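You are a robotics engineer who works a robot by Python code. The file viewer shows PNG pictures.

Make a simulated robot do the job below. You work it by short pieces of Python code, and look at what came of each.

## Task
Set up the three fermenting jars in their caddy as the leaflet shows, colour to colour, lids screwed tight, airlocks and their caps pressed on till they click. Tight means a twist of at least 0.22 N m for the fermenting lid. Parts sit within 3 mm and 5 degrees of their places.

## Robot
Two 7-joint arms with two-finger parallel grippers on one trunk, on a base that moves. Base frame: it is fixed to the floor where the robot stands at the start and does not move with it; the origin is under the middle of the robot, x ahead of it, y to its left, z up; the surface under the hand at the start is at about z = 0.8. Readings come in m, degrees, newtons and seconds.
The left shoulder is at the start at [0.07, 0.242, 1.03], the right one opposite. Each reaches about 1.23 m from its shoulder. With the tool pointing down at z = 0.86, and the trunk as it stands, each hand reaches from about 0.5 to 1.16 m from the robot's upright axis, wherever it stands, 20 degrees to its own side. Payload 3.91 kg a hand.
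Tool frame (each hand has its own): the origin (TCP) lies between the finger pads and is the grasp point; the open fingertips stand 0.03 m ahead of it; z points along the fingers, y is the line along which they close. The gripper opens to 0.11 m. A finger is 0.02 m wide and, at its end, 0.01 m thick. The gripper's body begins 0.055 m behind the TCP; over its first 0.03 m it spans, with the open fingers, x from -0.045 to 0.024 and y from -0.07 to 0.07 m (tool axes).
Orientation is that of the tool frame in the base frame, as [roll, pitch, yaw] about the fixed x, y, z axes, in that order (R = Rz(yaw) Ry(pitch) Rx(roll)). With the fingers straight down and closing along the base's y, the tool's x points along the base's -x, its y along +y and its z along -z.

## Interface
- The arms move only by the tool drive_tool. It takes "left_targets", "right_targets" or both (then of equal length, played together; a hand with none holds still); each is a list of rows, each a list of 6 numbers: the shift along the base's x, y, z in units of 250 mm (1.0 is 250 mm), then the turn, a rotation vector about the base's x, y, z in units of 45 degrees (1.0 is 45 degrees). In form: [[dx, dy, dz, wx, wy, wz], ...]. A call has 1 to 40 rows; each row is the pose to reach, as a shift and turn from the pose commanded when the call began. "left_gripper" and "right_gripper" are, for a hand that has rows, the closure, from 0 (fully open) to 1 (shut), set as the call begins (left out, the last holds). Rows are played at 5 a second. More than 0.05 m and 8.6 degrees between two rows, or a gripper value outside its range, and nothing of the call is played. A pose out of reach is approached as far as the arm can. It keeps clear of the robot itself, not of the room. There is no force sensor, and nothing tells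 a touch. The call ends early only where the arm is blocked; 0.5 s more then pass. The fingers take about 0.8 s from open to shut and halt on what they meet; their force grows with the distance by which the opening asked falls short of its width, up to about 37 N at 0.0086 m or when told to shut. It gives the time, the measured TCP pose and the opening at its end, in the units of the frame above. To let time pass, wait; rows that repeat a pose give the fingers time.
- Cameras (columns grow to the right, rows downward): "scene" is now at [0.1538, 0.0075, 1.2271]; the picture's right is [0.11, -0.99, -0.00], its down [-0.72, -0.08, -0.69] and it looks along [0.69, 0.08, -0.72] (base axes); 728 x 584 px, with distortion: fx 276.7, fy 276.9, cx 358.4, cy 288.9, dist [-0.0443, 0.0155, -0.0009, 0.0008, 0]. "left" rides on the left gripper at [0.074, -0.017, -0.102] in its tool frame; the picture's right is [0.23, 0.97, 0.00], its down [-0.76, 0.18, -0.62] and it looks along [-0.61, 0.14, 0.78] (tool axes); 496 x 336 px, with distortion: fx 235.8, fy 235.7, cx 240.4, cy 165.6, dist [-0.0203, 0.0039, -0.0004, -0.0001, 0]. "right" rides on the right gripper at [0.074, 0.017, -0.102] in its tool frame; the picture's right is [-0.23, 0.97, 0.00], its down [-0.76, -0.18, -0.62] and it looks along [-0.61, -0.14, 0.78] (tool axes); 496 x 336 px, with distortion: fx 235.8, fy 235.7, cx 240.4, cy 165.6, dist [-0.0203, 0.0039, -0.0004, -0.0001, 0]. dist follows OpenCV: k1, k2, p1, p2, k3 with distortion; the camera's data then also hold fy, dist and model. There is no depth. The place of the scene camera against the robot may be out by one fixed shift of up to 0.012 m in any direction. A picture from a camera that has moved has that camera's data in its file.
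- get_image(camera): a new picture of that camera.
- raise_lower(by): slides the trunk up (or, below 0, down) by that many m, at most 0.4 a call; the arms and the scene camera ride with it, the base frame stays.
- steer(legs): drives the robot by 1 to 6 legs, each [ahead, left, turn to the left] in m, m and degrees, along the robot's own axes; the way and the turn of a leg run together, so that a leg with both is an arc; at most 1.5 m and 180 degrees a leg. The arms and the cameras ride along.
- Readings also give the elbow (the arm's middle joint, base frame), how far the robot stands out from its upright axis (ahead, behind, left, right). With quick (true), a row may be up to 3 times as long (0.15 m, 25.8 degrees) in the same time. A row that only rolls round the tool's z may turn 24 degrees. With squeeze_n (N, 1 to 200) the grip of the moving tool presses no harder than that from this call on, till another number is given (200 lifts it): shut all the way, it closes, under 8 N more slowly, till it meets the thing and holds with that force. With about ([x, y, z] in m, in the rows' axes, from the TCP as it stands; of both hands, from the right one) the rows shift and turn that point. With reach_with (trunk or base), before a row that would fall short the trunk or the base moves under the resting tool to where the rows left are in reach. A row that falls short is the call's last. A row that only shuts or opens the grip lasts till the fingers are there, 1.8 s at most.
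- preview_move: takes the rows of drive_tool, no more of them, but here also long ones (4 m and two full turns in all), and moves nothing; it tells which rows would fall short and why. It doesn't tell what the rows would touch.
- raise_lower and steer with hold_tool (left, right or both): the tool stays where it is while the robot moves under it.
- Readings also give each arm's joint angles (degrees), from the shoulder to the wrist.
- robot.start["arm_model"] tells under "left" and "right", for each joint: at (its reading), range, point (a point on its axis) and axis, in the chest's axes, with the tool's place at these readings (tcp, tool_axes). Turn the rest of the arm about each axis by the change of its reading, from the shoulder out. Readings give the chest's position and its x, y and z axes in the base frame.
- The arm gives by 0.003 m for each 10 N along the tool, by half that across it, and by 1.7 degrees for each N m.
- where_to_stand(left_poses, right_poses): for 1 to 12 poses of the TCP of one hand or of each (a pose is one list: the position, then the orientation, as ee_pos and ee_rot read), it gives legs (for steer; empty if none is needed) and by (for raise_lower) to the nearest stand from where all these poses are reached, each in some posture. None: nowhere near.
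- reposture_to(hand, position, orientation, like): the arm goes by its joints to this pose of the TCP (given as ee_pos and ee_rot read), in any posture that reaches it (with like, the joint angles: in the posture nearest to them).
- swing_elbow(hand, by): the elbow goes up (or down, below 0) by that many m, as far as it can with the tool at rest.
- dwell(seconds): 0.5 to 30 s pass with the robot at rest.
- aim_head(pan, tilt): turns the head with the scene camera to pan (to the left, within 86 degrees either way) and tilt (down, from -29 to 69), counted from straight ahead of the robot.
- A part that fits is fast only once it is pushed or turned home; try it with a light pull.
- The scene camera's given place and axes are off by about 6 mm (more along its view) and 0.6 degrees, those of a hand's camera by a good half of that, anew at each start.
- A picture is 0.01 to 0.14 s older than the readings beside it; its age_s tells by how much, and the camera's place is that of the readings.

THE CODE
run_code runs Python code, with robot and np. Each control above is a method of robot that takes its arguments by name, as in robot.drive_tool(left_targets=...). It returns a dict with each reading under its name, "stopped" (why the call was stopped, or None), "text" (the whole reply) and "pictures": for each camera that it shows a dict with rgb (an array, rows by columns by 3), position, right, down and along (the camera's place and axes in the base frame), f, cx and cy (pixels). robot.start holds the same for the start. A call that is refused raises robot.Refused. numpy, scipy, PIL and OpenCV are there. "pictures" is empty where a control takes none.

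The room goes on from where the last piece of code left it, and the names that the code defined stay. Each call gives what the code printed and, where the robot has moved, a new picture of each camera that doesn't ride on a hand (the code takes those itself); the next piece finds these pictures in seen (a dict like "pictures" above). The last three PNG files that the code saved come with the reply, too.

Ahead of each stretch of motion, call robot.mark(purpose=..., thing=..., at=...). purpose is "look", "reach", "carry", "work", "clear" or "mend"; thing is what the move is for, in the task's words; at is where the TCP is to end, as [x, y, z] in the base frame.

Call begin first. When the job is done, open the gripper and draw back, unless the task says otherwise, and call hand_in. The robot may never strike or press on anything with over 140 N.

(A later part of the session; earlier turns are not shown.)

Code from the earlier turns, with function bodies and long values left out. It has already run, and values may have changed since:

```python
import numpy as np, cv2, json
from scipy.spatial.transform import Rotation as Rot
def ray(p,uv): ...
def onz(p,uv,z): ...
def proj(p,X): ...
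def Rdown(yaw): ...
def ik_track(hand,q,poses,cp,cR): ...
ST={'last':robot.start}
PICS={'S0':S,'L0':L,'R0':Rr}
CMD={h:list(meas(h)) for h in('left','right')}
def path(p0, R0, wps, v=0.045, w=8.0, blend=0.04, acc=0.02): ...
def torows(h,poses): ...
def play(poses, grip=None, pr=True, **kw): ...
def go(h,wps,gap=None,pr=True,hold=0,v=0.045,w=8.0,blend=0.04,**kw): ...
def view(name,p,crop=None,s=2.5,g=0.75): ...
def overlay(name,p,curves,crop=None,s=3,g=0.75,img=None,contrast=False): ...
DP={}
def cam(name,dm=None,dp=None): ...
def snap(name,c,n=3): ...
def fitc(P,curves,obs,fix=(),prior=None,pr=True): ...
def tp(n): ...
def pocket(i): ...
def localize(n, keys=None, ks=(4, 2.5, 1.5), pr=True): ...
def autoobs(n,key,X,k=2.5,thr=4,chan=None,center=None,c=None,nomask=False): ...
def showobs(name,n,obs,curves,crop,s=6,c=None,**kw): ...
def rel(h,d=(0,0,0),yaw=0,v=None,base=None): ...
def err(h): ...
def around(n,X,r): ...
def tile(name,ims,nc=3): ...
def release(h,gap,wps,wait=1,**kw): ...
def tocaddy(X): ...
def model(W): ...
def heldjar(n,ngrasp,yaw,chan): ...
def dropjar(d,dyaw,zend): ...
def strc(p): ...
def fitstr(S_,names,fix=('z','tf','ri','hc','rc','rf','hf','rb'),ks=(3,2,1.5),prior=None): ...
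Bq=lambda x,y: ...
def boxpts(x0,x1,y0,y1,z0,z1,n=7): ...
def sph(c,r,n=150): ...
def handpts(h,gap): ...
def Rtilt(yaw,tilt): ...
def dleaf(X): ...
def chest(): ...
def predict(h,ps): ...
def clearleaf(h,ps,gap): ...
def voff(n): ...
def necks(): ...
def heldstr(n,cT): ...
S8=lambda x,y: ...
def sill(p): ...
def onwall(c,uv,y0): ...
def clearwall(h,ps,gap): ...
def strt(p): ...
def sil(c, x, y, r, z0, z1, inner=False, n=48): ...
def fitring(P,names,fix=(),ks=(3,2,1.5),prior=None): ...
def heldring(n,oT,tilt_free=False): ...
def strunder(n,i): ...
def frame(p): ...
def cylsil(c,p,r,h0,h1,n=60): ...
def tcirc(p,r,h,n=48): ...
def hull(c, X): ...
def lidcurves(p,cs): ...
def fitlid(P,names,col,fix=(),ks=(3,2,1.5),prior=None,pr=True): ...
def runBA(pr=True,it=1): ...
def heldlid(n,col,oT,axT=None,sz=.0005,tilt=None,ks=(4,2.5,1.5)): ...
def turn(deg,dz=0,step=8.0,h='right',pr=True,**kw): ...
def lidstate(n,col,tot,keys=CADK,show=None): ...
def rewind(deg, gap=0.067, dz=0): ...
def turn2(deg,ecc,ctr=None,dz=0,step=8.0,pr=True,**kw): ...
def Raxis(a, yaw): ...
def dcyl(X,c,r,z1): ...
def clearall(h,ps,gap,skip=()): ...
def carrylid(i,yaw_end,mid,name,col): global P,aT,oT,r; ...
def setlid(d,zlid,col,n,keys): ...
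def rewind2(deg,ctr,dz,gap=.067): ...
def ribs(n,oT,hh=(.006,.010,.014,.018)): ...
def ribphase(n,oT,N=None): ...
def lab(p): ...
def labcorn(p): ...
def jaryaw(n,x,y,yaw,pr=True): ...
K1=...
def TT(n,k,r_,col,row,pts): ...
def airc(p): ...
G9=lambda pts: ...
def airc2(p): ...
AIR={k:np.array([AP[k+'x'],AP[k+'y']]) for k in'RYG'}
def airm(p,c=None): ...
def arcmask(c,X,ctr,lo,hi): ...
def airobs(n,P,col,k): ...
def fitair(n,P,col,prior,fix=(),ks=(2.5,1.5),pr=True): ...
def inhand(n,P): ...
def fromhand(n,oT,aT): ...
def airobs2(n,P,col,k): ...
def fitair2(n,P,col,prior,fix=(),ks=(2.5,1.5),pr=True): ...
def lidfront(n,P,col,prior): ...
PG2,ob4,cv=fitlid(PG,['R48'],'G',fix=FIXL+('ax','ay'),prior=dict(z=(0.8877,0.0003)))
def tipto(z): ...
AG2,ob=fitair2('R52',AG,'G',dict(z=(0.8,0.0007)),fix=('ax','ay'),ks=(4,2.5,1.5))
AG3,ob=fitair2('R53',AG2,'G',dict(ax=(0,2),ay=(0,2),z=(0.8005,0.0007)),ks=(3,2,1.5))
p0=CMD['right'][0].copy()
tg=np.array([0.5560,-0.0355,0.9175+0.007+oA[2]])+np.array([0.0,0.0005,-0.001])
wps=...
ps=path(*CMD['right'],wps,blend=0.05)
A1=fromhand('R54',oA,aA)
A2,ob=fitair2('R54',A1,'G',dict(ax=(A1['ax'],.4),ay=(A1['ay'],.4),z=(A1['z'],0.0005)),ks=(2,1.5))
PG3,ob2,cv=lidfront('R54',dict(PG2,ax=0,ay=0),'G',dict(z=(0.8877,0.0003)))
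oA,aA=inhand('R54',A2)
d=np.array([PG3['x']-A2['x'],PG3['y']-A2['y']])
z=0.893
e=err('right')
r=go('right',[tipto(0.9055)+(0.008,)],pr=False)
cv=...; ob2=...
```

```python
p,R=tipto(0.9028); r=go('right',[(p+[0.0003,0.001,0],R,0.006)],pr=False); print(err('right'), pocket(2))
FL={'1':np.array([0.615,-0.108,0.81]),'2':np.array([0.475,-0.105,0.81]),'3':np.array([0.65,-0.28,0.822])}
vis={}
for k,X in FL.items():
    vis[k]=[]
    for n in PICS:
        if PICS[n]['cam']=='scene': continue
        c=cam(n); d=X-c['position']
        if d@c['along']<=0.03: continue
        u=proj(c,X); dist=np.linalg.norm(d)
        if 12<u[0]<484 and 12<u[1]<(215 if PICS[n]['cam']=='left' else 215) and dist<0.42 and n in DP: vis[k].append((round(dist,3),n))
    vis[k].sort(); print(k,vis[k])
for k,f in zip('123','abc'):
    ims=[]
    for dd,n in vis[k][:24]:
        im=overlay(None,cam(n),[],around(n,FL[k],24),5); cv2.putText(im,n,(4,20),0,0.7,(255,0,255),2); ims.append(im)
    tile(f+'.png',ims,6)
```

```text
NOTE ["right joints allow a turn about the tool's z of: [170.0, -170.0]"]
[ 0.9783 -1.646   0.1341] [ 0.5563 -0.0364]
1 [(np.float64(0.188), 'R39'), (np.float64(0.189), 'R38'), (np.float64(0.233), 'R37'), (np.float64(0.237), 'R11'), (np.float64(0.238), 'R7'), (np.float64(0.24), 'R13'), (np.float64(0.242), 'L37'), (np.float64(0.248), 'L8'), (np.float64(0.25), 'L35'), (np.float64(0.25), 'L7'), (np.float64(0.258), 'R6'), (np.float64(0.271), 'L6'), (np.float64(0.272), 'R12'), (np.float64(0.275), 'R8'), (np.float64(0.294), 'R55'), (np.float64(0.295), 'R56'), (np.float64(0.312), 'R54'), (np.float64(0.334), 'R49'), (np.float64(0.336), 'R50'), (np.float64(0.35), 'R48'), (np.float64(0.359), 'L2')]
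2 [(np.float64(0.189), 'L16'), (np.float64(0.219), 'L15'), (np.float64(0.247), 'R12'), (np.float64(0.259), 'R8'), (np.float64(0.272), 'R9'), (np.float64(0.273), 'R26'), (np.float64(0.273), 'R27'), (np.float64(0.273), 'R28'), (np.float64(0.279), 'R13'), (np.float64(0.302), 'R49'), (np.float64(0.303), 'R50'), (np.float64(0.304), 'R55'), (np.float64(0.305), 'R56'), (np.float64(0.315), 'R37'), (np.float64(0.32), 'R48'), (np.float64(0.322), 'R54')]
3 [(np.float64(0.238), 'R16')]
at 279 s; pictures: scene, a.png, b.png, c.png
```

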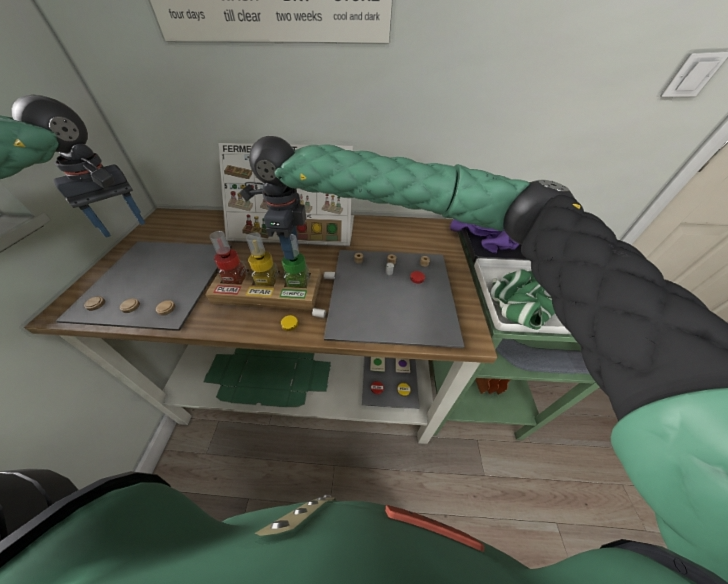

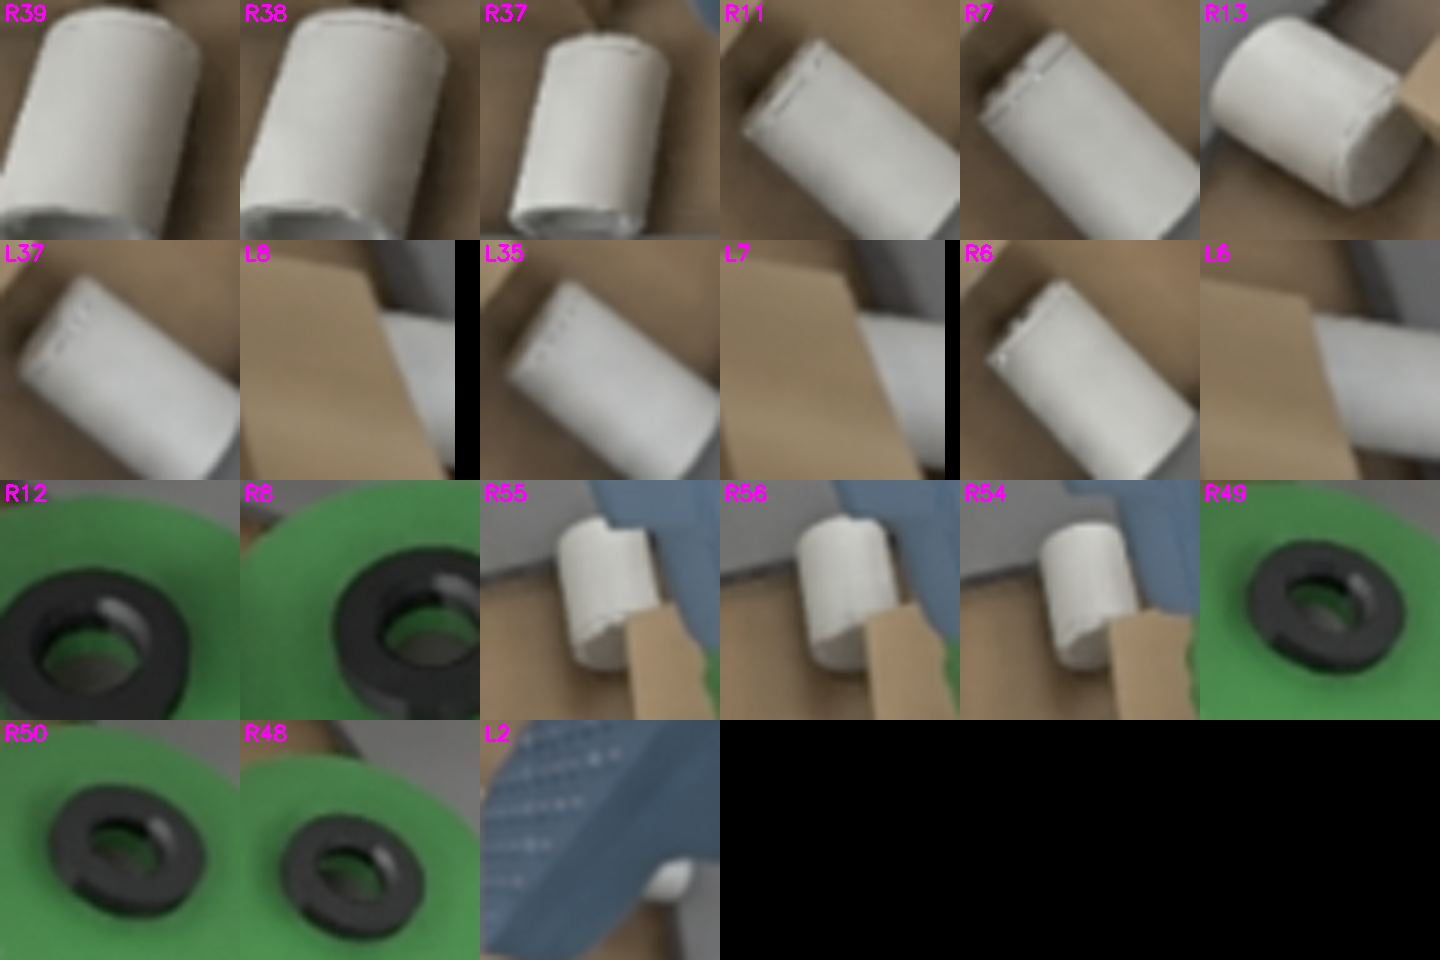

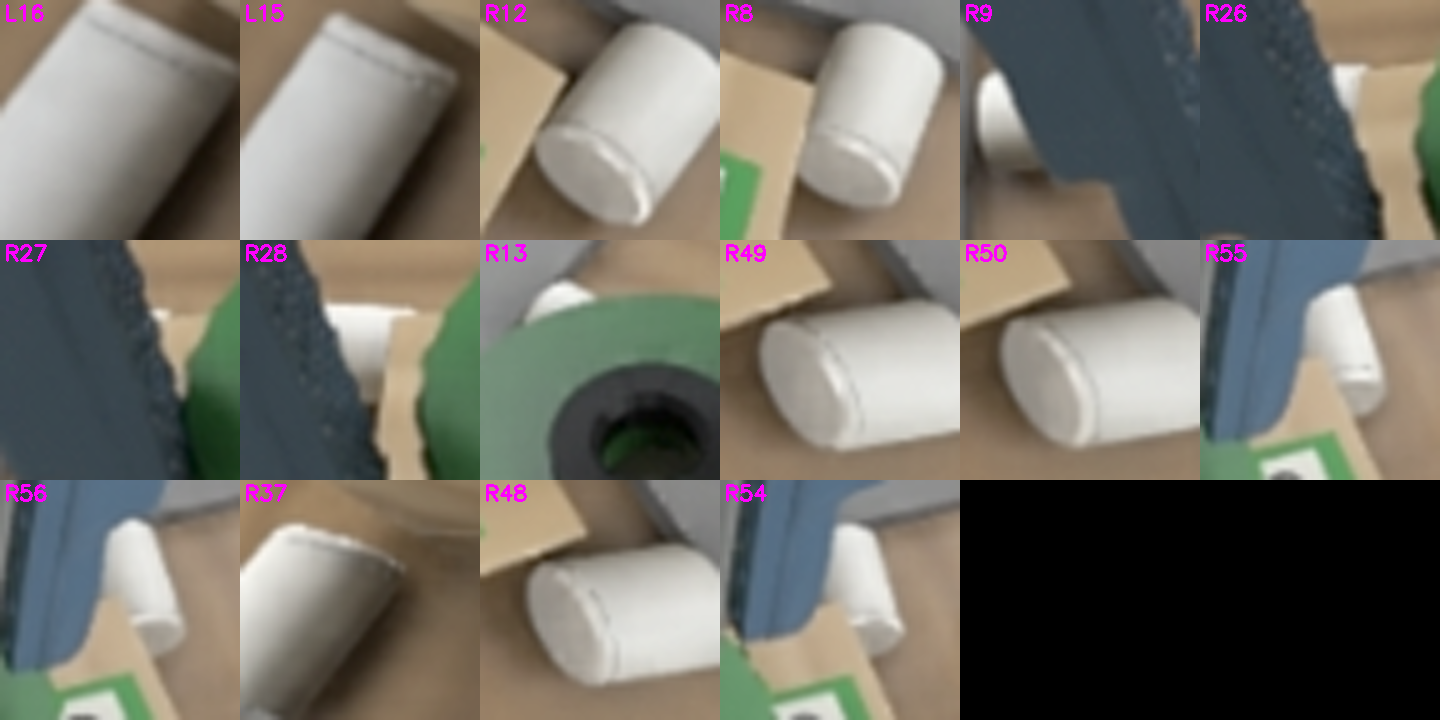

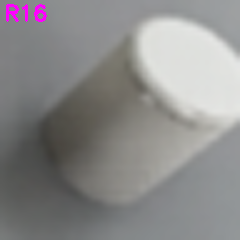

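```python
def flaxis(p):
    a,e=np.radians(p['az']),np.radians(p['el']); return np.array([np.cos(e)*np.cos(a),np.cos(e)*np.sin(a),np.sin(e)])
def cyl(c,a,r,h0,h1,n=60):
    u=np.cross(a,[1,0.1,0.01]) if abs(a[0])<0.8 else np.cross(a,[0,1,0]); u/=np.linalg.norm(u); v=np.cross(a,u); t=np.linspace(0,2*np.pi,n)
    ring=r*(np.cos(t)[:,None]*u+np.sin(t)[:,None]*v); return c+a*h0+ring,c+a*h1+ring
def flpts(p):
    a=flaxis(p) if 'az' in p else frame(p)[0][:,2]
    c=np.array([p['x'],p['y'],p['z']]); b=0.0007
    o,t=cyl(c,a,p['r'],-p['L']/2,p['L']/2-b); _,t2=cyl(c,a,p['r']-b,0,p['L']/2); return o,t,t2
def flcurves(p,cs): 
    X=np.vstack(flpts(p)); return {n:hull(c,X) for n,c in cs.items()}
def fitfl(P,names,fix=(),ks=(6,4,2.5,1.5),prior=None,pr=True,thr=4,sel=None,nomask=False):
    cs={n:cam(n) for n in names}; cv=lambda p:flcurves(p,cs)
    for k in ks:
        Cv=cv(P); ob=[autoobs(n,n,Cv[n],k,thr,[0.1,0.3,0.9],nomask=nomask) for n in names]
        if sel: ob=[(n,kk,pts[sel(n,pts)]) for n,kk,pts in ob]
        ob=[o for o in ob if len(o[2])]; P=fitc(P,cv,ob,fix=fix,pr=pr and k==ks[-1],prior=prior)
    return P,ob,cv(P)
N1=['R37','R11','R7','R6','R13','L37','R39']; N2=['L15','R12','R8','R48','R49','R37']
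F1=dict(x=0.614,y=-0.111,z=0.8113,az=90,el=0,r=0.011,L=0.034)
F2=dict(x=0.472,y=-0.111,z=0.8113,az=90,el=0,r=0.011,L=0.034)
F1,o1,c1=fitfl(F1,N1,ks=(8,6,4,2.5,1.5)); F2,o2,c2=fitfl(F2,N2,ks=(8,6,4,2.5,1.5))
ims=[showobs(None,n,o1,[c1[n]],around(n,np.array([F1['x'],F1['y'],F1['z']]),34),5) for n in N1]+[showobs(None,n,o2,[c2[n]],around(n,np.array([F2['x'],F2['y'],F2['z']]),34),5) for n in N2]
tile('a.png',ims,5)
```

```text
x=0.6129(0.0000) y=-0.1103(0.0000) z=0.8103(0.0001) az=95.3349(0.1801) el=0.5444(0.3545) r=0.0105(0.0000) L=0.0297(0.0001) rms 0.38
x=0.4723(0.0000) y=-0.1089(0.0001) z=0.8102(0.0001) az=83.9795(0.3670) el=0.4134(0.8518) r=0.0105(0.0000) L=0.0296(0.0002) rms 0.52
at 279 s; pictures: a.png
```

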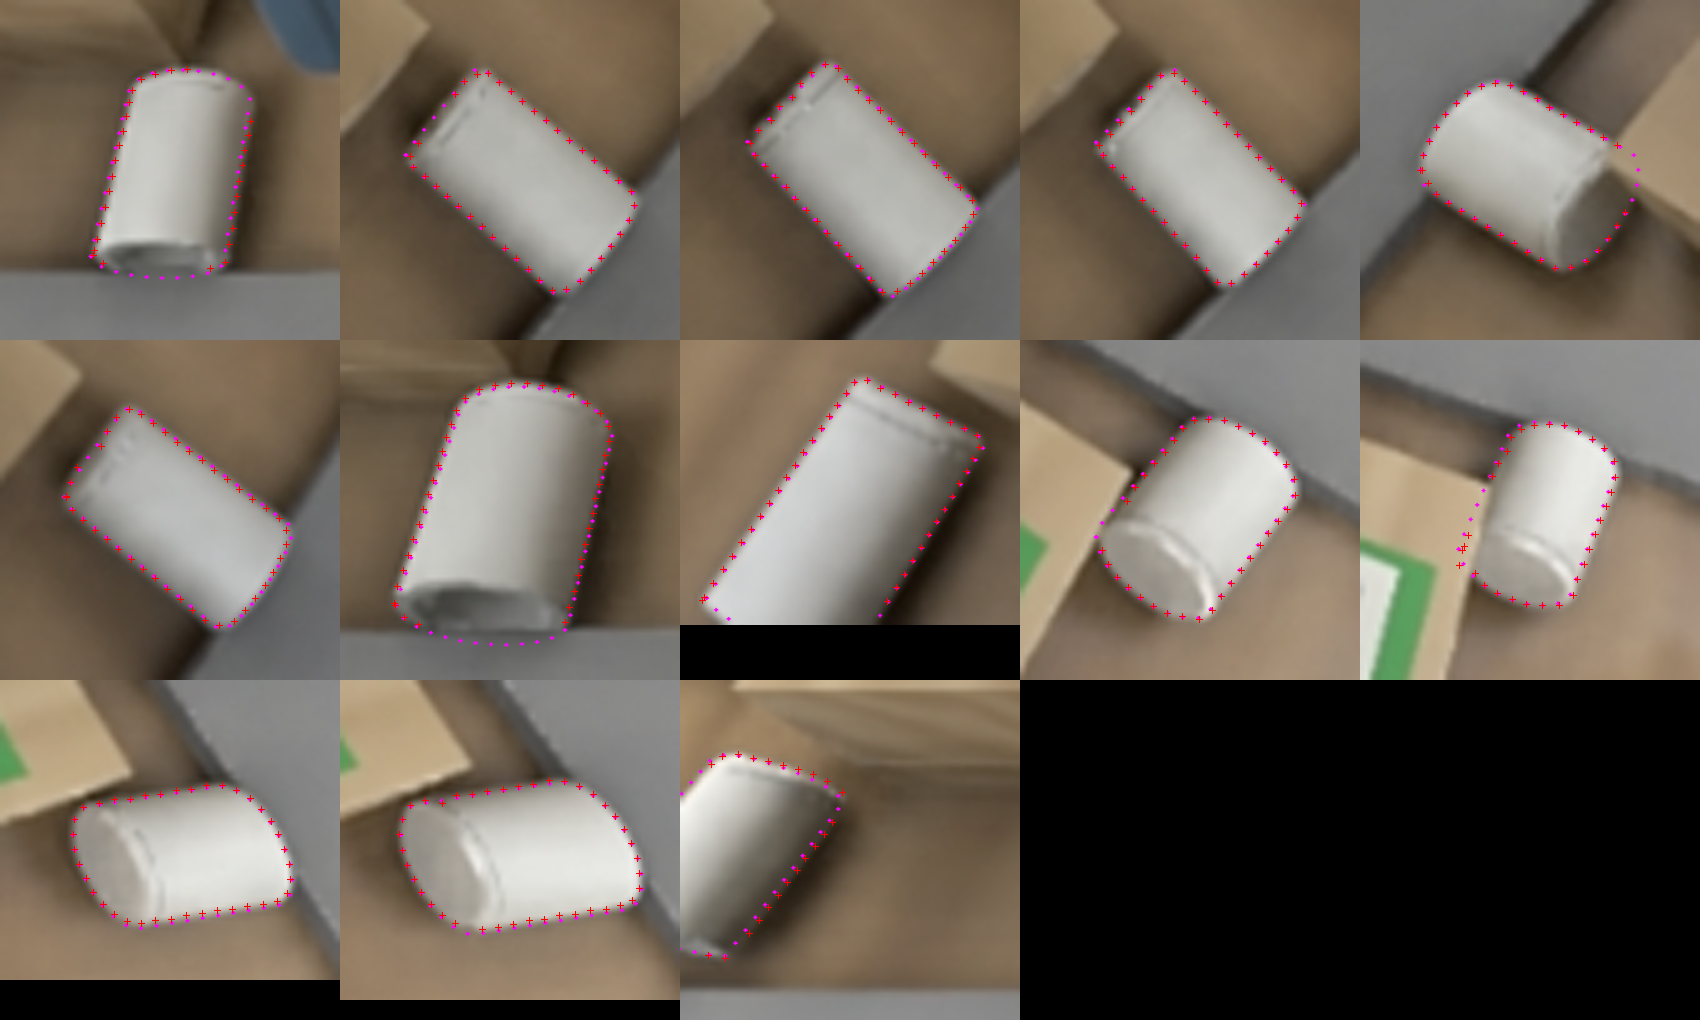

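```python
am=robot.start['arm_model']['right']
print({k:(v if k!='joints' else None) for k,v in am.items()} if isinstance(am,dict) else am)
try:
    for j in am['joints']: print(j)
except Exception as e: print(e)
F3=dict(x=0.65,y=-0.28,z=0.8073+0.0148,ax=0,ay=0,r=0.0105,L=0.0297)
N3=['R16','R48','R49']
F3,o3,c3=fitfl(F3,N3,fix=('ax','ay','r','L'),ks=(8,6,4,2.5,1.5),thr=2)
ims=[showobs(None,n,o3,[c3[n]],around(n,np.array([F3['x'],F3['y'],F3['z']]),34),6) for n in N3]
a=flaxis(F1); c0=np.array([F1['x'],F1['y'],F1['z']])
ims.append(overlay(None,cam('R39'),[cyl(c0,a,0.0085,-0.01485,0,30)[0],cyl(c0,a,0.0105,-0.01485,0,30)[0]],around('R39',c0-a*0.014,20),10))
tile('a.png',ims,4)
```

```text
{'at': [99.08, 66.82, -70.75, 104.15, -79.34, 115.4, -139.71], 'range': [[-66.0, 170.0], [-23.0, 147.0], [-147.0, 147.0], [2.0, 144.0], [-164.0, 164.0], [-115.0, 115.0], [-172.0, 172.0]], 'point': [[0.0607, -0.1533, 0.0017], [0.0607, -0.24, 0.0019], [0.1237, -0.3891, 0.0129], [0.3003, -0.7232, 0.056], [0.4304, -0.6593, 0.1327], [0.6618, -0.4603, 0.2814], [0.6627, -0.4605, 0.2264]], 'axis': [[0.0, -1.0, 0.0025], [0.1668, -0.0024, -0.986], [0.3881, -0.9191, 0.0679], [-0.4563, -0.1276, 0.8806], [0.6816, 0.5861, 0.4381], [-0.6466, 0.7627, -0.0145], [0.0172, -0.0044, -0.9998]], 'slides': [False, False, False, False, False, False, False], 'tcp': [0.665, -0.4611, 0.0915], 'tool_axes': [[-0.9999, 0.0, -0.0172], [0.0, 1.0, -0.0044], [0.0172, -0.0044, -0.9998]]}
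'joints'
x=0.6473(0.0001) y=-0.2821(0.0001) z=0.8234(0.0001) rms 0.23
at 279 s; pictures: a.png
```

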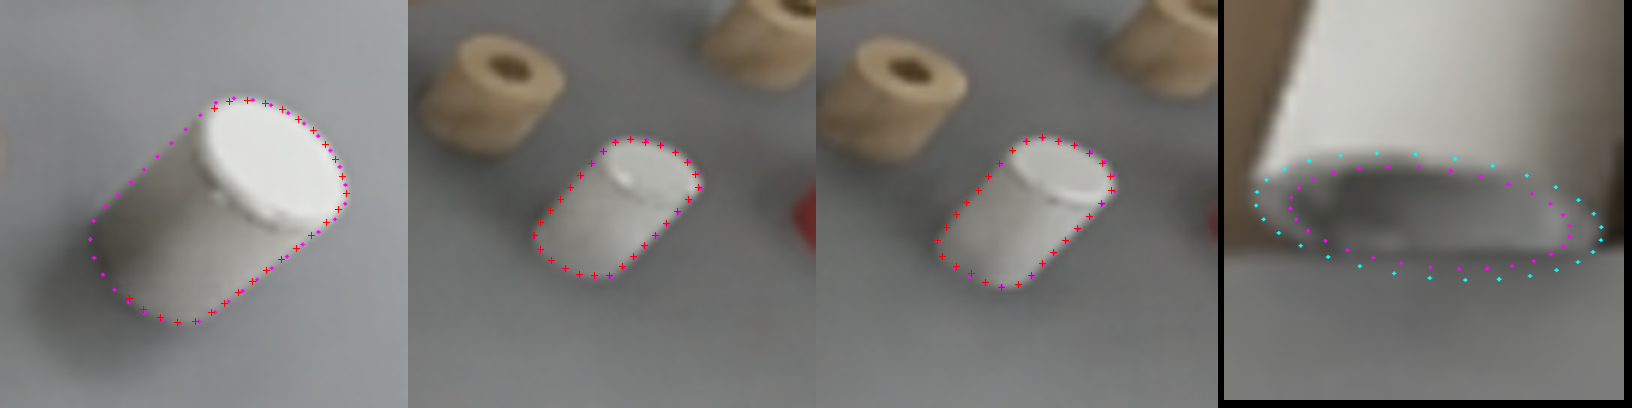

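```python
AX={'R':np.array([0.5489,0.1402]),'Y':np.array([0.5522,0.0507]),'G':np.array([0.5562,-0.0358])}
def dbox(X,c,yaw,lo,hi):
    R=Rot.from_euler('z',yaw,degrees=True).as_matrix(); Y=(X-np.r_[c,0])@R
    return np.linalg.norm(np.maximum(np.maximum(np.array(lo)-Y,Y-np.array(hi)),0),axis=1).min()
def clear2(h,ps,gap,top=0.9755,skip=(),parts=None):
    o={}
    for nm,P in handpts(h,gap).items():
        X=np.vstack([P@R.T+p for p,R in ps]); d={'leaf':dleaf(X),'caddy':dbox(X,(0.5526,0.0516),2.36,(-.072,-.14,0),(.048,.14,.8394)),'table':X[:,2].min()-0.8003}
        for k,c in AX.items():
            d['lid'+k]=dcyl(X,c,.0285,.913); d['jar'+k]=dbox(X,c,2.36,(-.027,-.027,0),(.027,.027,.885))
            if k not in skip: d['air'+k]=dcyl(X,c,.0172,top)
        s=sorted(d.items(),key=lambda a:a[1])[:3]; o[nm]=[(a,round(float(b)*1e3,1)) for a,b in s]
    for k,v in o.items(): print('  ',k,v)
def Rhor(phi,pitch=0):
    z=np.array([np.cos(np.radians(phi)),np.sin(np.radians(phi)),0]); x=np.array([0,0,1.]); R=np.c_[x,np.cross(z,x),z]
    return R@Rot.from_euler('y',pitch,degrees=True).as_matrix()
def flgrasp(Fp,inset):
    a=flaxis(dict(Fp,el=0)); c=np.array([Fp['x'],Fp['y'],0.8335]); return c+a*(Fp['L']/2-inset),Rdown(Fp['az'])
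g1=flgrasp(F1,0.004); g2=flgrasp(F2,0.002); print(g1[0],g2[0])
for g in (g1,g2):
    clear2('right',[(g[0]+[0,0,z],g[1]) for z in np.arange(0,0.2,0.01)],0.031)
for k,g,phis in (('G',g1,(90,70,50,30)),('Y',g2,(30,15,0))):
    for phi in phis:
        R=Rhor(phi); p=np.r_[AX[k],0.9755+0.0115]-R[:,2]*0.023
        ps=path(*CMD['right'],[(CMD['right'][0]+[0,0,0.07],None),(g[0]+[0,0,0.17],g[1]),(g[0],None)])
        ps2=path(*g,[(g[0]+[0,-0.005,0.12],None),(p+[0,0,0.05]-R[:,2]*0.02,R),(p,R)])
        print(k,phi); o=predict('right',ps+ps2); q=np.array([a[0] for a in o[len(ps):]]); print('  max dq',np.round(np.abs(np.diff(q,axis=0)).max(0)),'min|q6|',np.abs(q[:,5]).min().round(), 'elbow z',min(a[1][2] for a in o).round(3))
        clear2('right',ps2[3:],0.021,skip=())
```

```text
[ 0.6119 -0.0995  0.8335] [ 0.4736 -0.0961  0.8335]
   body [('lidG', 12.1), ('jarG', 12.9), ('airG', 23.4)]
   cam [('lidG', 22.3), ('airG', 23.5), ('jarG', 43.1)]
   wrist [('airG', 20.5), ('lidG', 35.3), ('jarG', 52.7)]
   fing [('table', 3.2), ('caddy', 4.3), ('jarG', 30.3)]
   body [('jarG', 11.1), ('lidG', 12.3), ('airG', 23.6)]
   cam [('airG', 14.3), ('lidG', 15.4), ('jarG', 37.5)]
   wrist [('airG', 37.8), ('lidG', 47.7), ('jarG', 62.8)]
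   fing [('caddy', 0.0), ('table', 3.2), ('jarG', 34.1)]
G 90
pred q end [ 43.  20. -53. 111. -85.  34. -38.] elbow end [ 0.3414 -0.6574  0.7949] max elbow y -0.526 max err 0.0002
  max dq [5. 2. 3. 2. 4. 6. 7.] min|q6| 34.0 elbow z 0.795
   body [('airG', 45.2), ('lidG', 57.5), ('jarG', 75.8)]
   cam [('airG', 75.5), ('airY', 97.5), ('lidG', 131.7)]
   wrist [('airG', 91.2), ('lidG', 105.8), ('table', 122.2)]
   fing [('airG', 1.5), ('lidG', 35.5), ('jarG', 50.1)]
G 70
pred q end [  42.   21.  -57.  119. -139.   27.   11.] elbow end [ 0.3305 -0.6667  0.788 ] max elbow y -0.526 max err 0.0002
  max dq [5. 2. 3. 3. 6. 6. 3.] min|q6| 27.0 elbow z 0.788
   body [('airG', 42.4), ('lidG', 57.5), ('jarG', 71.3)]
   cam [('airG', 72.3), ('airY', 93.5), ('lidG', 128.4)]
   wrist [('airG', 88.3), ('lidG', 105.8), ('jarG', 116.7)]
   fing [('airG', 1.5), ('lidG', 34.0), ('jarG', 48.8)]
G 50
pred q end [  18.   -1.  -39.  124. -164.   47.   -0.] elbow end [ 0.1641 -0.4671  0.6514] max elbow y -0.465 max err 0.0002
  max dq [20. 16. 16.  3.  9.  5. 24.] min|q6| 47.0 elbow z 0.651
   body [('airG', 42.6), ('lidG', 57.5), ('jarG', 69.7)]
   cam [('airG', 73.7), ('airY', 95.4), ('lidG', 130.2)]
   wrist [('airG', 88.6), ('lidG', 105.8), ('jarG', 114.2)]
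   fing [('airG', 1.5), ('lidG', 32.4), ('jarG', 48.4)]
G 30
pred q end [  72.   30.  -82.  127. -164.   60.   59.] elbow end [ 0.434  -0.6531  0.9229] max elbow y -0.526 max err 0.1447
  max dq [ 7.  9.  9.  4. 10. 10. 15.] min|q6| 60.0 elbow z 0.923
   body [('airG', 40.9), ('lidG', 57.5), ('jarG', 70.7)]
   cam [('airG', 72.8), ('airY', 94.0), ('lidG', 129.4)]
   wrist [('airG', 87.2), ('lidG', 105.8), ('jarG', 115.2)]
   fing [('airG', 0.0), ('lidG', 31.0), ('jarG', 47.4)]
Y 30
pred q end [  78.   21.  -90.  120. -164.   68.   71.] elbow end [ 0.5064 -0.5692  1.1354] max elbow y -0.526 max err 0.2
  max dq [ 8.  4. 10.  3.  9.  9. 14.] min|q6| 68.0 elbow z 0.985
   body [('airG', 21.3), ('lidG', 30.7), ('lidY', 57.5)]
   cam [('airG', 70.4), ('airY', 84.5), ('lidG', 127.2)]
   wrist [('airG', 81.7), ('lidG', 90.4), ('airY', 98.9)]
   fing [('airY', 1.5), ('airG', 12.8), ('lidG', 42.0)]
Y 15
pred q end [ 112.  -13. -124.  113. -164.   97.  134.] elbow end [ 0.4584 -0.3484  1.3333] max elbow y -0.348 max err 0.0002
  max dq [14.  5. 12.  3.  8.  5. 21.] min|q6| 85.0 elbow z 1.026
   body [('airG', 39.6), ('lidG', 43.4), ('lidY', 57.5)]
   cam [('airG', 69.9), ('airY', 83.5), ('lidG', 126.5)]
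   wrist [('airG', 96.4), ('airY', 98.9), ('lidY', 105.8)]
   fing [('airY', 1.5), ('airG', 14.6), ('lidG', 42.1)]
Y 0
pred q end [ 101.  -12. -115.  107. -164.  112.  122.] elbow end [ 0.4851 -0.3549  1.237 ] max elbow y -0.355 max err 0.0002
  max dq [ 6.  4.  6.  3.  7.  4. 12.] min|q6| 89.0 elbow z 1.026
   body [('airG', 39.3), ('lidR', 56.3), ('lidY', 57.5)]
   cam [('airG', 69.6), ('airY', 82.9), ('lidG', 126.1)]
   wrist [('airG', 96.3), ('airY', 98.9), ('lidY', 105.8)]
   fing [('airY', 1.5), ('airG', 14.9), ('lidG', 42.0)]
at 279 s; pictures: none, as the robot has not moved
```

```python
def sim(h,ps,q0=None):
    c,R=chest(); o=ik_track(h,ST['last'][h+'_joint angles'] if q0 is None else q0,[(p-np.array([.011,-.003,-.007]),Rm) for p,Rm in ps],c,R)
    q=np.array([a[0] for a in o]); E=np.array([a[1] for a in o])
    print('  n',len(ps),'q end',np.round(q[-1]),'qmin',np.round(q.min(0)),'qmax',np.round(q.max(0)),'\n  maxdq',np.round(np.abs(np.diff(q,axis=0)).max(0)),'elb end',np.round(E[-1],3),'min z',E[:,2].min().round(3),'max y',E[:,1].max().round(3),'err',round(max(a[2] for a in o),4)); return q,E
print(ST['last']['left_joint angles'],ST['last']['left_elbow'],ST['last']['right_joint angles'],ST['last']['right_elbow'])
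g=g1
ps=path(*CMD['right'],[(CMD['right'][0]+[0,0,0.07],None),(g[0]+[0,0,0.17],g[1]),(g[0],None)]); q1,_=sim('right',ps)
for phi in (100,115,130):
    R=Rhor(phi); p=np.r_[AX['G'],0.9755+0.0115]-R[:,2]*0.023
    ps2=path(*g,[(g[0]+[0,-0.005,0.1],None),(p+[0,0,0.05]-R[:,2]*0.02,R),(p,R)])
    print('G',phi); sim('right',ps2,q1[-1]); clear2('right',ps2[3:],0.021)
g=g2
ps=path(*CMD['left'],[(np.array([0.47,0.1,1.05]),Rdown(150)),(g[0]+[0,0,0.17],g[1]),(g[0],None)]); q2,_=sim('left',ps)
for phi in (-70,-90,-110):
    R=Rhor(phi); p=np.r_[AX['R'],0.9755+0.0115]-R[:,2]*0.023
    ps2=path(*g,[(g[0]+[-0.005,-0.005,0.17],None),(np.array([0.46,0.05,1.06]),Rtilt(0,0)),(np.array([0.5,0.15,1.05]),Rtilt(phi+20,45)),(p+[0,0,0.04]-R[:,2]*0.01,R),(p,R)])
    print('R',phi); sim('left',ps2,q2[-1]); clear2('left',ps2[3:],0.021)
print(np.round(Rtilt(-90,90)-Rhor(-90),3))
```

```text
[104.6, 85.7, -98.1, 108.5, -87.6, 95.5, -107.2] [0.0434, 0.5141, 1.1677] [84.1, 6.8, -83.0, 97.5, -95.4, 96.7, -0.4] [0.5093, -0.5354, 1.1045]
  n 9 q end [  77.   13.  -88.   95. -102.   90.  -14.] qmin [  77.    6.  -88.   95. -102.   90.  -14.] qmax [ 87.  13. -80.  98. -92. 100.   0.] 
  maxdq [2. 3. 2. 1. 2. 2. 6.] elb end [ 0.492 -0.585  1.039] min z 1.039 max y -0.526 err 0.0001
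G 100
  n 17 q end [ 43.  17. -50. 106. -72.  45. -50.] qmin [  43.   13.  -87.   95. -102.   45.  -50.] qmax [ 82.  23. -48. 108. -72.  95. -13.] 
  maxdq [4. 2. 3. 2. 4. 5. 6.] elb end [ 0.344 -0.632  0.788] min z 0.788 max y -0.586 err 0.0002
   body [('airG', 37.3), ('lidG', 57.5), ('jarG', 74.4)]
   cam [('airG', 64.8), ('airY', 91.8), ('lidG', 119.6)]
   wrist [('airG', 82.1), ('lidG', 105.8), ('jarG', 120.9)]
   fing [('airG', 1.5), ('lidG', 28.3), ('jarG', 38.2)]
G 115
  n 17 q end [ 45.  13. -48.  98. -60.  61. -60.] qmin [  45.   13.  -87.   95. -102.   61.  -60.] qmax [ 82.  20. -47. 101. -59.  95. -13.] 
  maxdq [4. 2. 3. 1. 4. 4. 5.] elb end [ 0.364 -0.598  0.797] min z 0.797 max y -0.586 err 0.0001
   body [('airG', 38.3), ('lidG', 57.5), ('jarG', 71.2)]
   cam [('airG', 66.0), ('airY', 92.6), ('lidG', 120.5)]
   wrist [('airG', 83.3), ('lidG', 105.8), ('jarG', 116.3)]
   fing [('airG', 1.5), ('lidG', 28.9), ('jarG', 38.5)]
G 130
  n 17 q end [ 49.   9. -49.  89. -51.  77. -66.] qmin [  49.    9.  -87.   89. -102.   76.  -66.] qmax [ 82.  18. -48.  98. -50.  95. -13.] 
  maxdq [3. 2. 3. 2. 5. 3. 5.] elb end [ 0.389 -0.562  0.819] min z 0.819 max y -0.562 err 0.0002
   body [('airG', 39.6), ('lidG', 57.5), ('jarG', 69.7)]
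   cam [('airG', 67.7), ('airY', 93.7), ('lidG', 121.7)]
   wrist [('airG', 84.8), ('leaf', 95.8), ('lidG', 105.8)]
   fing [('airG', 1.5), ('lidG', 29.2), ('jarG', 38.8)]
  n 24 q end [  78.   52.  -72.  134.  -82.  105. -172.] qmin [  61.   44.  -98.  109.  -90.   92. -172.] qmax [ 106.   86.  -46.  135.  -81.  115. -109.] 
  maxdq [43. 10. 49.  3.  8. 23.  5.] elb end [0.372 0.319 1.007] min z 1.007 max y 0.521 err 0.1831
R -70
  n 32 q end [ 123.   -9. -132.  144.  -89.  105. -172.] qmin [  78.   -9. -132.  133.  -89.  105. -172.] qmax [ 123.   52.  -72.  144.  -82.  105. -172.] 
  maxdq [45. 60. 60.  1.  6.  0.  0.] elb end [ 0.477 -0.034  1.345] min z 1.007 max y 0.319 err 0.7474
   body [('airG', 56.3), ('lidR', 57.5), ('airR', 61.0)]
   cam [('airG', 103.7), ('airY', 115.1), ('airR', 120.6)]
   wrist [('airR', 98.9), ('lidR', 105.8), ('airG', 114.2)]
   fing [('airR', 1.5), ('airG', 55.7), ('airY', 61.4)]
R -90
  n 34 q end [ 140.    3. -147.  144. -164.   93. -172.] qmin [  78.   -8. -147.  133. -164.   93. -172.] qmax [ 140.   52.  -72.  144.  -82.  115. -172.] 
  maxdq [40. 60. 40.  1. 70. 22.  0.] elb end [ 0.345 -0.006  1.544] min z 1.007 max y 0.319 err 0.8685
   body [('airG', 56.1), ('lidR', 57.5), ('airR', 61.0)]
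   cam [('airG', 103.5), ('airY', 115.0), ('airR', 120.6)]
   wrist [('airR', 98.9), ('lidR', 105.8), ('airG', 114.0)]
   fing [('airR', 1.5), ('airG', 55.7), ('lidG', 63.2)]
R -110
  n 36 q end [  73.   74.  -85.   96.   -6.   88. -101.] qmin [  73.   52.  -85.   96.  -82.   71. -172.] qmax [ 86.  85. -72. 144.  -6. 105. -63.] 
  maxdq [  8.  33.   9.  27.  33.  34. 109.] elb end [0.145 0.495 1.097] min z 1.007 max y 0.52 err 0.9578
   body [('airG', 56.7), ('lidR', 57.5), ('airR', 61.0)]
   cam [('airG', 104.0), ('airY', 115.5), ('airR', 120.6)]
   wrist [('airR', 98.9), ('lidR', 105.8), ('airG', 114.6)]
   fing [('airR', 1.5), ('airG', 55.7), ('airY', 59.9)]
[[ 0.  0.  0.]
 [-0. -0.  0.]
 [ 0.  0. -0.]]
at 279 s; pictures: none, as the robot has not moved
```

```python
print(ST['last']['text'][-900:])
def sim(h,ps,q0=None,dz=0,pr=True):
    c,R=chest(); c=c+[0,0,dz]; o=ik_track(h,ST['last'][h+'_joint angles'] if q0 is None else q0,[(p-np.array([.011,-.003,-.007]),Rm) for p,Rm in ps],c,R)
    q=np.array([a[0] for a in o]); E=np.array([a[1] for a in o])
    if pr: print('  n',len(ps),'q end',np.round(q[-1]),'qmin',np.round(q.min(0)),'qmax',np.round(q.max(0)),'\n  maxdq',np.round(np.abs(np.diff(q,axis=0)).max(0)),'elb end',np.round(E[-1],3),'min z',E[:,2].min().round(3),'max y',E[:,1].max().round(3),'err',round(max(a[2] for a in o),4))
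    return q,E
for dz in (0.1,0.2):
    print('=== dz',dz)
    g=g1; up=np.array([0,0,dz])
    ps=path(CMD['right'][0]+up,CMD['right'][1],[(g[0]+[0,0,0.17],g[1]),(g[0],None)]); q1,_=sim('right',ps,dz=dz)
    for phi in (90,115,130):
        R=Rhor(phi); p=np.r_[AX['G'],0.9755+0.0115]-R[:,2]*0.023
        ps2=path(*g,[(g[0]+[0,-0.005,0.1],None),(p+[0,0,0.05]-R[:,2]*0.02,R),(p,R)])
        print('G',phi); sim('right',ps2,q1[-1],dz)
    g=g2
    ps=path(CMD['left'][0]+up,CMD['left'][1],[(np.array([0.49,0.15,1.07]),Rdown(335)),(g[0]+[0,0,0.17],g[1]),(g[0],None)]); q2,_=sim('left',ps,dz=dz)
    for phi in (-70,-90,-110):
        R=Rhor(phi); p=np.r_[AX['R'],0.9755+0.0115]-R[:,2]*0.023
        ps2=path(*g,[(g[0]+[-0.005,-0.005,0.17],None),(np.array([0.47,0.05,1.06]),Rtilt(-10,0)),(np.array([0.5,0.15,1.05]),Rtilt(phi+20,45)),(p+[0,0,0.04]-R[:,2]*0.01,R),(p,R)])
        print('R',phi); sim('left',ps2,q2[-1],dz)
```

```text
t: 279.0
left_ee_pos: [0.5308, 0.3605, 1.0193]
left_ee_rot: [179.9, 0.2, -130.1]
left_finger_gap: 0.0636
left_joint angles: [104.6, 85.7, -98.1, 108.5, -87.6, 95.5, -107.2]
left_elbow: [0.0434, 0.5141, 1.1677]
right_ee_pos: [0.5562, -0.0362, 0.9605]
right_ee_rot: [-179.8, 0.0, 90.3]
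right_finger_gap: 0.0327
right_joint angles: [84.1, 6.8, -83.0, 97.5, -95.4, 96.7, -0.4]
right_elbow: [0.5093, -0.5354, 1.1045]
right joints allow a turn about the tool's z of: [170.0, -170.0]
trunk travel left (down, up): [-0.598, 0.342]
robot x, y, heading: [-0.0992, -0.2665, -0.2]
stands out: [0.719, 0.27, 0.863, 0.33]
chest position: [-0.091, -0.26, 1.1534]
chest axes: [[1.0, -0.0023, -0.0087], [0.0023, 1.0, -0.0055], [0.0087, 0.0054, 0.9999]]
head pan, tilt: [6.5, 45.7]
=== dz 0.1
  n 8 q end [  72.   12.  -92.   91. -107.   84.  -15.] qmin [  72.    8.  -92.   91. -107.   84.  -15.] qmax [ 83.  13. -83.  98. -96.  96.  -2.] 
  maxdq [2. 2. 2. 1. 2. 2. 5.] elb end [ 0.48  -0.578  1.093] min z 1.093 max y -0.536 err 0.0001
G 90
  n 17 q end [ 38.  20. -56. 107. -77.  32. -54.] qmin [  38.   12.  -92.   92. -107.   32.  -54.] qmax [ 77.  26. -55. 110. -77.  89. -14.] 
  maxdq [5. 2. 4. 2. 7. 5. 9.] elb end [ 0.304 -0.664  0.862] min z 0.862 max y -0.58 err 0.0002
G 115
  n 17 q end [ 41.  14. -52.  94. -58.  61. -70.] qmin [  41.   12.  -92.   92. -107.   61.  -70.] qmax [ 77.  22. -51. 100. -57.  89. -14.] 
  maxdq [4. 2. 3. 2. 5. 4. 6.] elb end [ 0.337 -0.609  0.873] min z 0.873 max y -0.58 err 0.0002
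G 130
  n 17 q end [ 46.  11. -54.  85. -51.  77. -75.] qmin [  46.   11.  -92.   85. -107.   72.  -75.] qmax [ 77.  19. -53.  96. -49.  89. -14.] 
  maxdq [3. 2. 3. 2. 5. 4. 5.] elb end [ 0.368 -0.573  0.896] min z 0.896 max y -0.573 err 0.0002
  n 33 q end [  83.   49. -110.  125. -109.   73.  164.] qmin [  83.   49. -110.  109. -109.   73. -104.] qmax [105.  86. -98. 131. -87.  96. 164.] 
  maxdq [ 3.  2.  2.  2.  4.  2. 10.] elb end [0.349 0.368 1.189] min z 1.189 max y 0.521 err 0.0002
R -70
  n 32 q end [  91.   84. -120.  109.   16.   49. -128.] qmin [  84.   49. -120.  109. -108.   31. -128.] qmax [ 100.   93. -100.  134.   16.   86.  164.] 
  maxdq [ 3.  4.  4.  3. 19.  7. 21.] elb end [0.06  0.519 1.231] min z 1.196 max y 0.527 err 0.0002
R -90
  n 34 q end [  80.   78. -106.  100.    3.   68. -117.] qmin [  80.   49. -109.  100. -108.   49. -117.] qmax [ 100.   89. -100.  133.    3.   86.  164.] 
  maxdq [ 3.  3.  2.  4. 12.  6. 14.] elb end [0.113 0.506 1.212] min z 1.196 max y 0.525 err 0.0002
R -110
  n 36 q end [  77.   71. -101.   92.   -5.   88. -113.] qmin [  77.   49. -109.   92. -108.   61. -113.] qmax [100.  86. -99. 132.  -5.  88. 164.] 
  maxdq [ 3.  3.  2.  4.  9.  6. 12.] elb end [0.174 0.484 1.194] min z 1.194 max y 0.521 err 0.0002
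=== dz 0.2
  n 10 q end [  67.   10.  -96.   85. -112.   78.  -18.] qmin [  67.    7.  -96.   85. -112.   78.  -18.] qmax [ 83.  12. -84.  98. -96.  96.  -1.] 
  maxdq [2. 2. 2. 2. 2. 2. 3.] elb end [ 0.465 -0.564  1.146] min z 1.146 max y -0.533 err 0.0002
G 90
  n 17 q end [ 32.  19. -57. 100. -69.  33. -70.] qmin [  32.   11.  -95.   86. -111.   32.  -70.] qmax [ 72.  26. -57. 105. -69.  83. -15.] 
  maxdq [ 6.  3.  5.  3.  8.  6. 10.] elb end [ 0.265 -0.655  0.929] min z 0.929 max y -0.567 err 0.0002
G 115
  n 17 q end [ 38.  14. -56.  87. -55.  63. -81.] qmin [  38.   11.  -95.   86. -111.   58.  -81.] qmax [ 72.  22. -55.  96. -54.  83. -15.] 
  maxdq [3. 2. 4. 3. 6. 4. 6.] elb end [ 0.314 -0.608  0.952] min z 0.952 max y -0.567 err 0.0002
G 130
  n 17 q end [ 43.  10. -58.  78. -50.  79. -85.] qmin [  43.   10.  -95.   78. -111.   68.  -85.] qmax [ 72.  19. -57.  93. -49.  84. -15.] 
  maxdq [3. 2. 3. 3. 6. 4. 6.] elb end [ 0.351 -0.571  0.978] min z 0.978 max y -0.568 err 0.0002
  n 33 q end [  73.   47. -109.  119. -117.   70.  163.] qmin [  73.   47. -109.  109. -117.   70. -104.] qmax [104.  86. -98. 129. -87.  96. 163.] 
  maxdq [ 3.  2.  2.  3.  4.  2. 10.] elb end [0.345 0.354 1.221] min z 1.221 max y 0.521 err 0.0001
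R -70
  n 32 q end [  71.   79. -110.  103.   20.   52. -138.] qmin [  71.   47. -111.  103. -116.   23. -138.] qmax [  93.   90. -104.  133.   20.   79.  164.] 
  maxdq [ 3.  4.  2.  4. 26.  9. 27.] elb end [0.098 0.508 1.292] min z 1.228 max y 0.525 err 0.0002
R -90
  n 34 q end [  69.   73. -104.   94.    4.   70. -126.] qmin [  69.   47. -109.   94. -116.   41. -126.] qmax [  93.   87. -103.  132.    4.   79.  164.] 
  maxdq [ 3.  3.  2.  4. 15.  7. 16.] elb end [0.145 0.492 1.273] min z 1.228 max y 0.523 err 0.0002
R -110
  n 36 q end [  70.   67. -102.   85.   -6.   89. -121.] qmin [  70.   47. -109.   85. -116.   52. -121.] qmax [  93.   84. -102.  131.   -6.   89.  164.] 
  maxdq [ 3.  3.  2.  5. 10.  7. 13.] elb end [0.201 0.466 1.255] min z 1.228 max y 0.518 err 0.0002
at 279 s; pictures: none, as the robot has not moved
```

```python
g=g1
ps=path(*CMD['right'],[(CMD['right'][0]+[0,0,0.07],None),(g[0]+[0,0,0.17],g[1]),(g[0],None)]); q1,_=sim('right',ps)
for phi in (115,130):
  for vy,vt in ((95,45),(95,70),(70,45),(70,70),(130,20),(150,45),(170,45),(150,70),(170,70)):
    R=Rhor(phi); p=np.r_[AX['G'],0.9755+0.0115]-R[:,2]*0.023
    ps2=path(*g,[(g[0]+[0,-0.005,0.1],None),(np.array([0.6,-0.1,1.0]),Rtilt(vy,vt)),(p+[0,0,0.05]-R[:,2]*0.02,R),(p,R)])
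    q,E=sim('right',ps2,q1[-1],pr=False); print(phi,vy,vt,len(ps2),np.round(q[-1]),np.round(E[-1],3),E[:,2].min().round(3))
R=Rhor(115); p=np.r_[AX['G'],0.9755+0.0115]-R[:,2]*0.023
ps2=path(*CMD['right'],[(p+[0,0,0.05],R)])
r=robot.preview_move(right_targets=torows('right',ps2)); print(r['text'][-1500:]); print(r.keys())
print(np.round(onz(cam('S8'),[(45,215),(0,222),(0,248)],1.0),3))
s=cam('S8')
for uv in [(45,215),(0,222),(0,248)]:
    v=ray(s,[uv])[0]; o=s['position']; t=(0.633+0.041*o[0]-o[1])/(v[1]-0.041*v[0]); print(np.round(o+t*v,3))
tile('a.png',[overlay(None,cam(n),[],None,1) for n in ('S0','S8')],2)
```

```text
n 9 q end [  77.   13.  -88.   95. -102.   90.  -14.] qmin [  77.    6.  -88.   95. -102.   90.  -14.] qmax [ 87.  13. -80.  98. -92. 100.   0.] 
  maxdq [2. 3. 2. 1. 2. 2. 6.] elb end [ 0.492 -0.585  1.039] min z 1.039 max y -0.526 err 0.0001
115 95 45 17 [ 45.  13. -49.  98. -60.  61. -60.] [ 0.365 -0.599  0.799] 0.799
115 95 70 18 [ 46.  13. -49.  98. -59.  61. -60.] [ 0.366 -0.602  0.802] 0.802
115 70 45 20 [ 46.  14. -50.  98. -58.  60. -61.] [ 0.37  -0.607  0.808] 0.808
115 70 70 21 [ 48.  15. -53.  98. -55.  58. -63.] [ 0.378 -0.619  0.821] 0.821
115 130 20 20 [ 46.  14. -50.  98. -58.  60. -61.] [ 0.369 -0.606  0.806] 0.806
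115 150 45 21 [ 47.  15. -52.  98. -57.  59. -62.] [ 0.374 -0.614  0.815] 0.815
115 170 45 25 [ 49.  16. -54.  98. -54.  57. -63.] [ 0.381 -0.623  0.826] 0.826
115 150 70 21 [ 47.  15. -51.  98. -57.  59. -62.] [ 0.374 -0.613  0.814] 0.814
115 170 70 25 [ 49.  16. -53.  98. -55.  57. -63.] [ 0.38  -0.622  0.824] 0.824
130 95 45 18 [ 49.   9. -50.  89. -51.  76. -66.] [ 0.39  -0.564  0.821] 0.821
130 95 70 19 [ 49.  10. -50.  89. -51.  76. -66.] [ 0.391 -0.566  0.823] 0.823
130 70 45 21 [ 49.  10. -50.  89. -50.  76. -67.] [ 0.393 -0.568  0.825] 0.825
130 70 70 23 [ 51.  11. -53.  89. -48.  74. -68.] [ 0.401 -0.58   0.838] 0.838
130 130 20 19 [ 50.  10. -51.  89. -49.  75. -67.] [ 0.396 -0.572  0.83 ] 0.83
130 150 45 20 [ 51.  11. -53.  89. -48.  74. -68.] [ 0.4   -0.578  0.836] 0.836
130 170 45 24 [ 52.  12. -55.  89. -46.  73. -69.] [ 0.406 -0.587  0.847] 0.847
130 150 70 20 [ 50.  11. -52.  89. -49.  75. -67.] [ 0.398 -0.575  0.833] 0.833
130 170 70 24 [ 53.  12. -55.  89. -45.  73. -70.] [ 0.407 -0.589  0.85 ] 0.85
every row is in reach
dict_keys(['stopped', 'text', 'every row is in reach', 'pictures'])
[[0.545 0.583 1.   ]
 [0.503 0.657 1.   ]
 [0.413 0.554 1.   ]]
[0.59  0.657 0.968]
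[0.502 0.654 1.001]
[0.459 0.652 0.957]
at 279 s; pictures: scene, a.png
```

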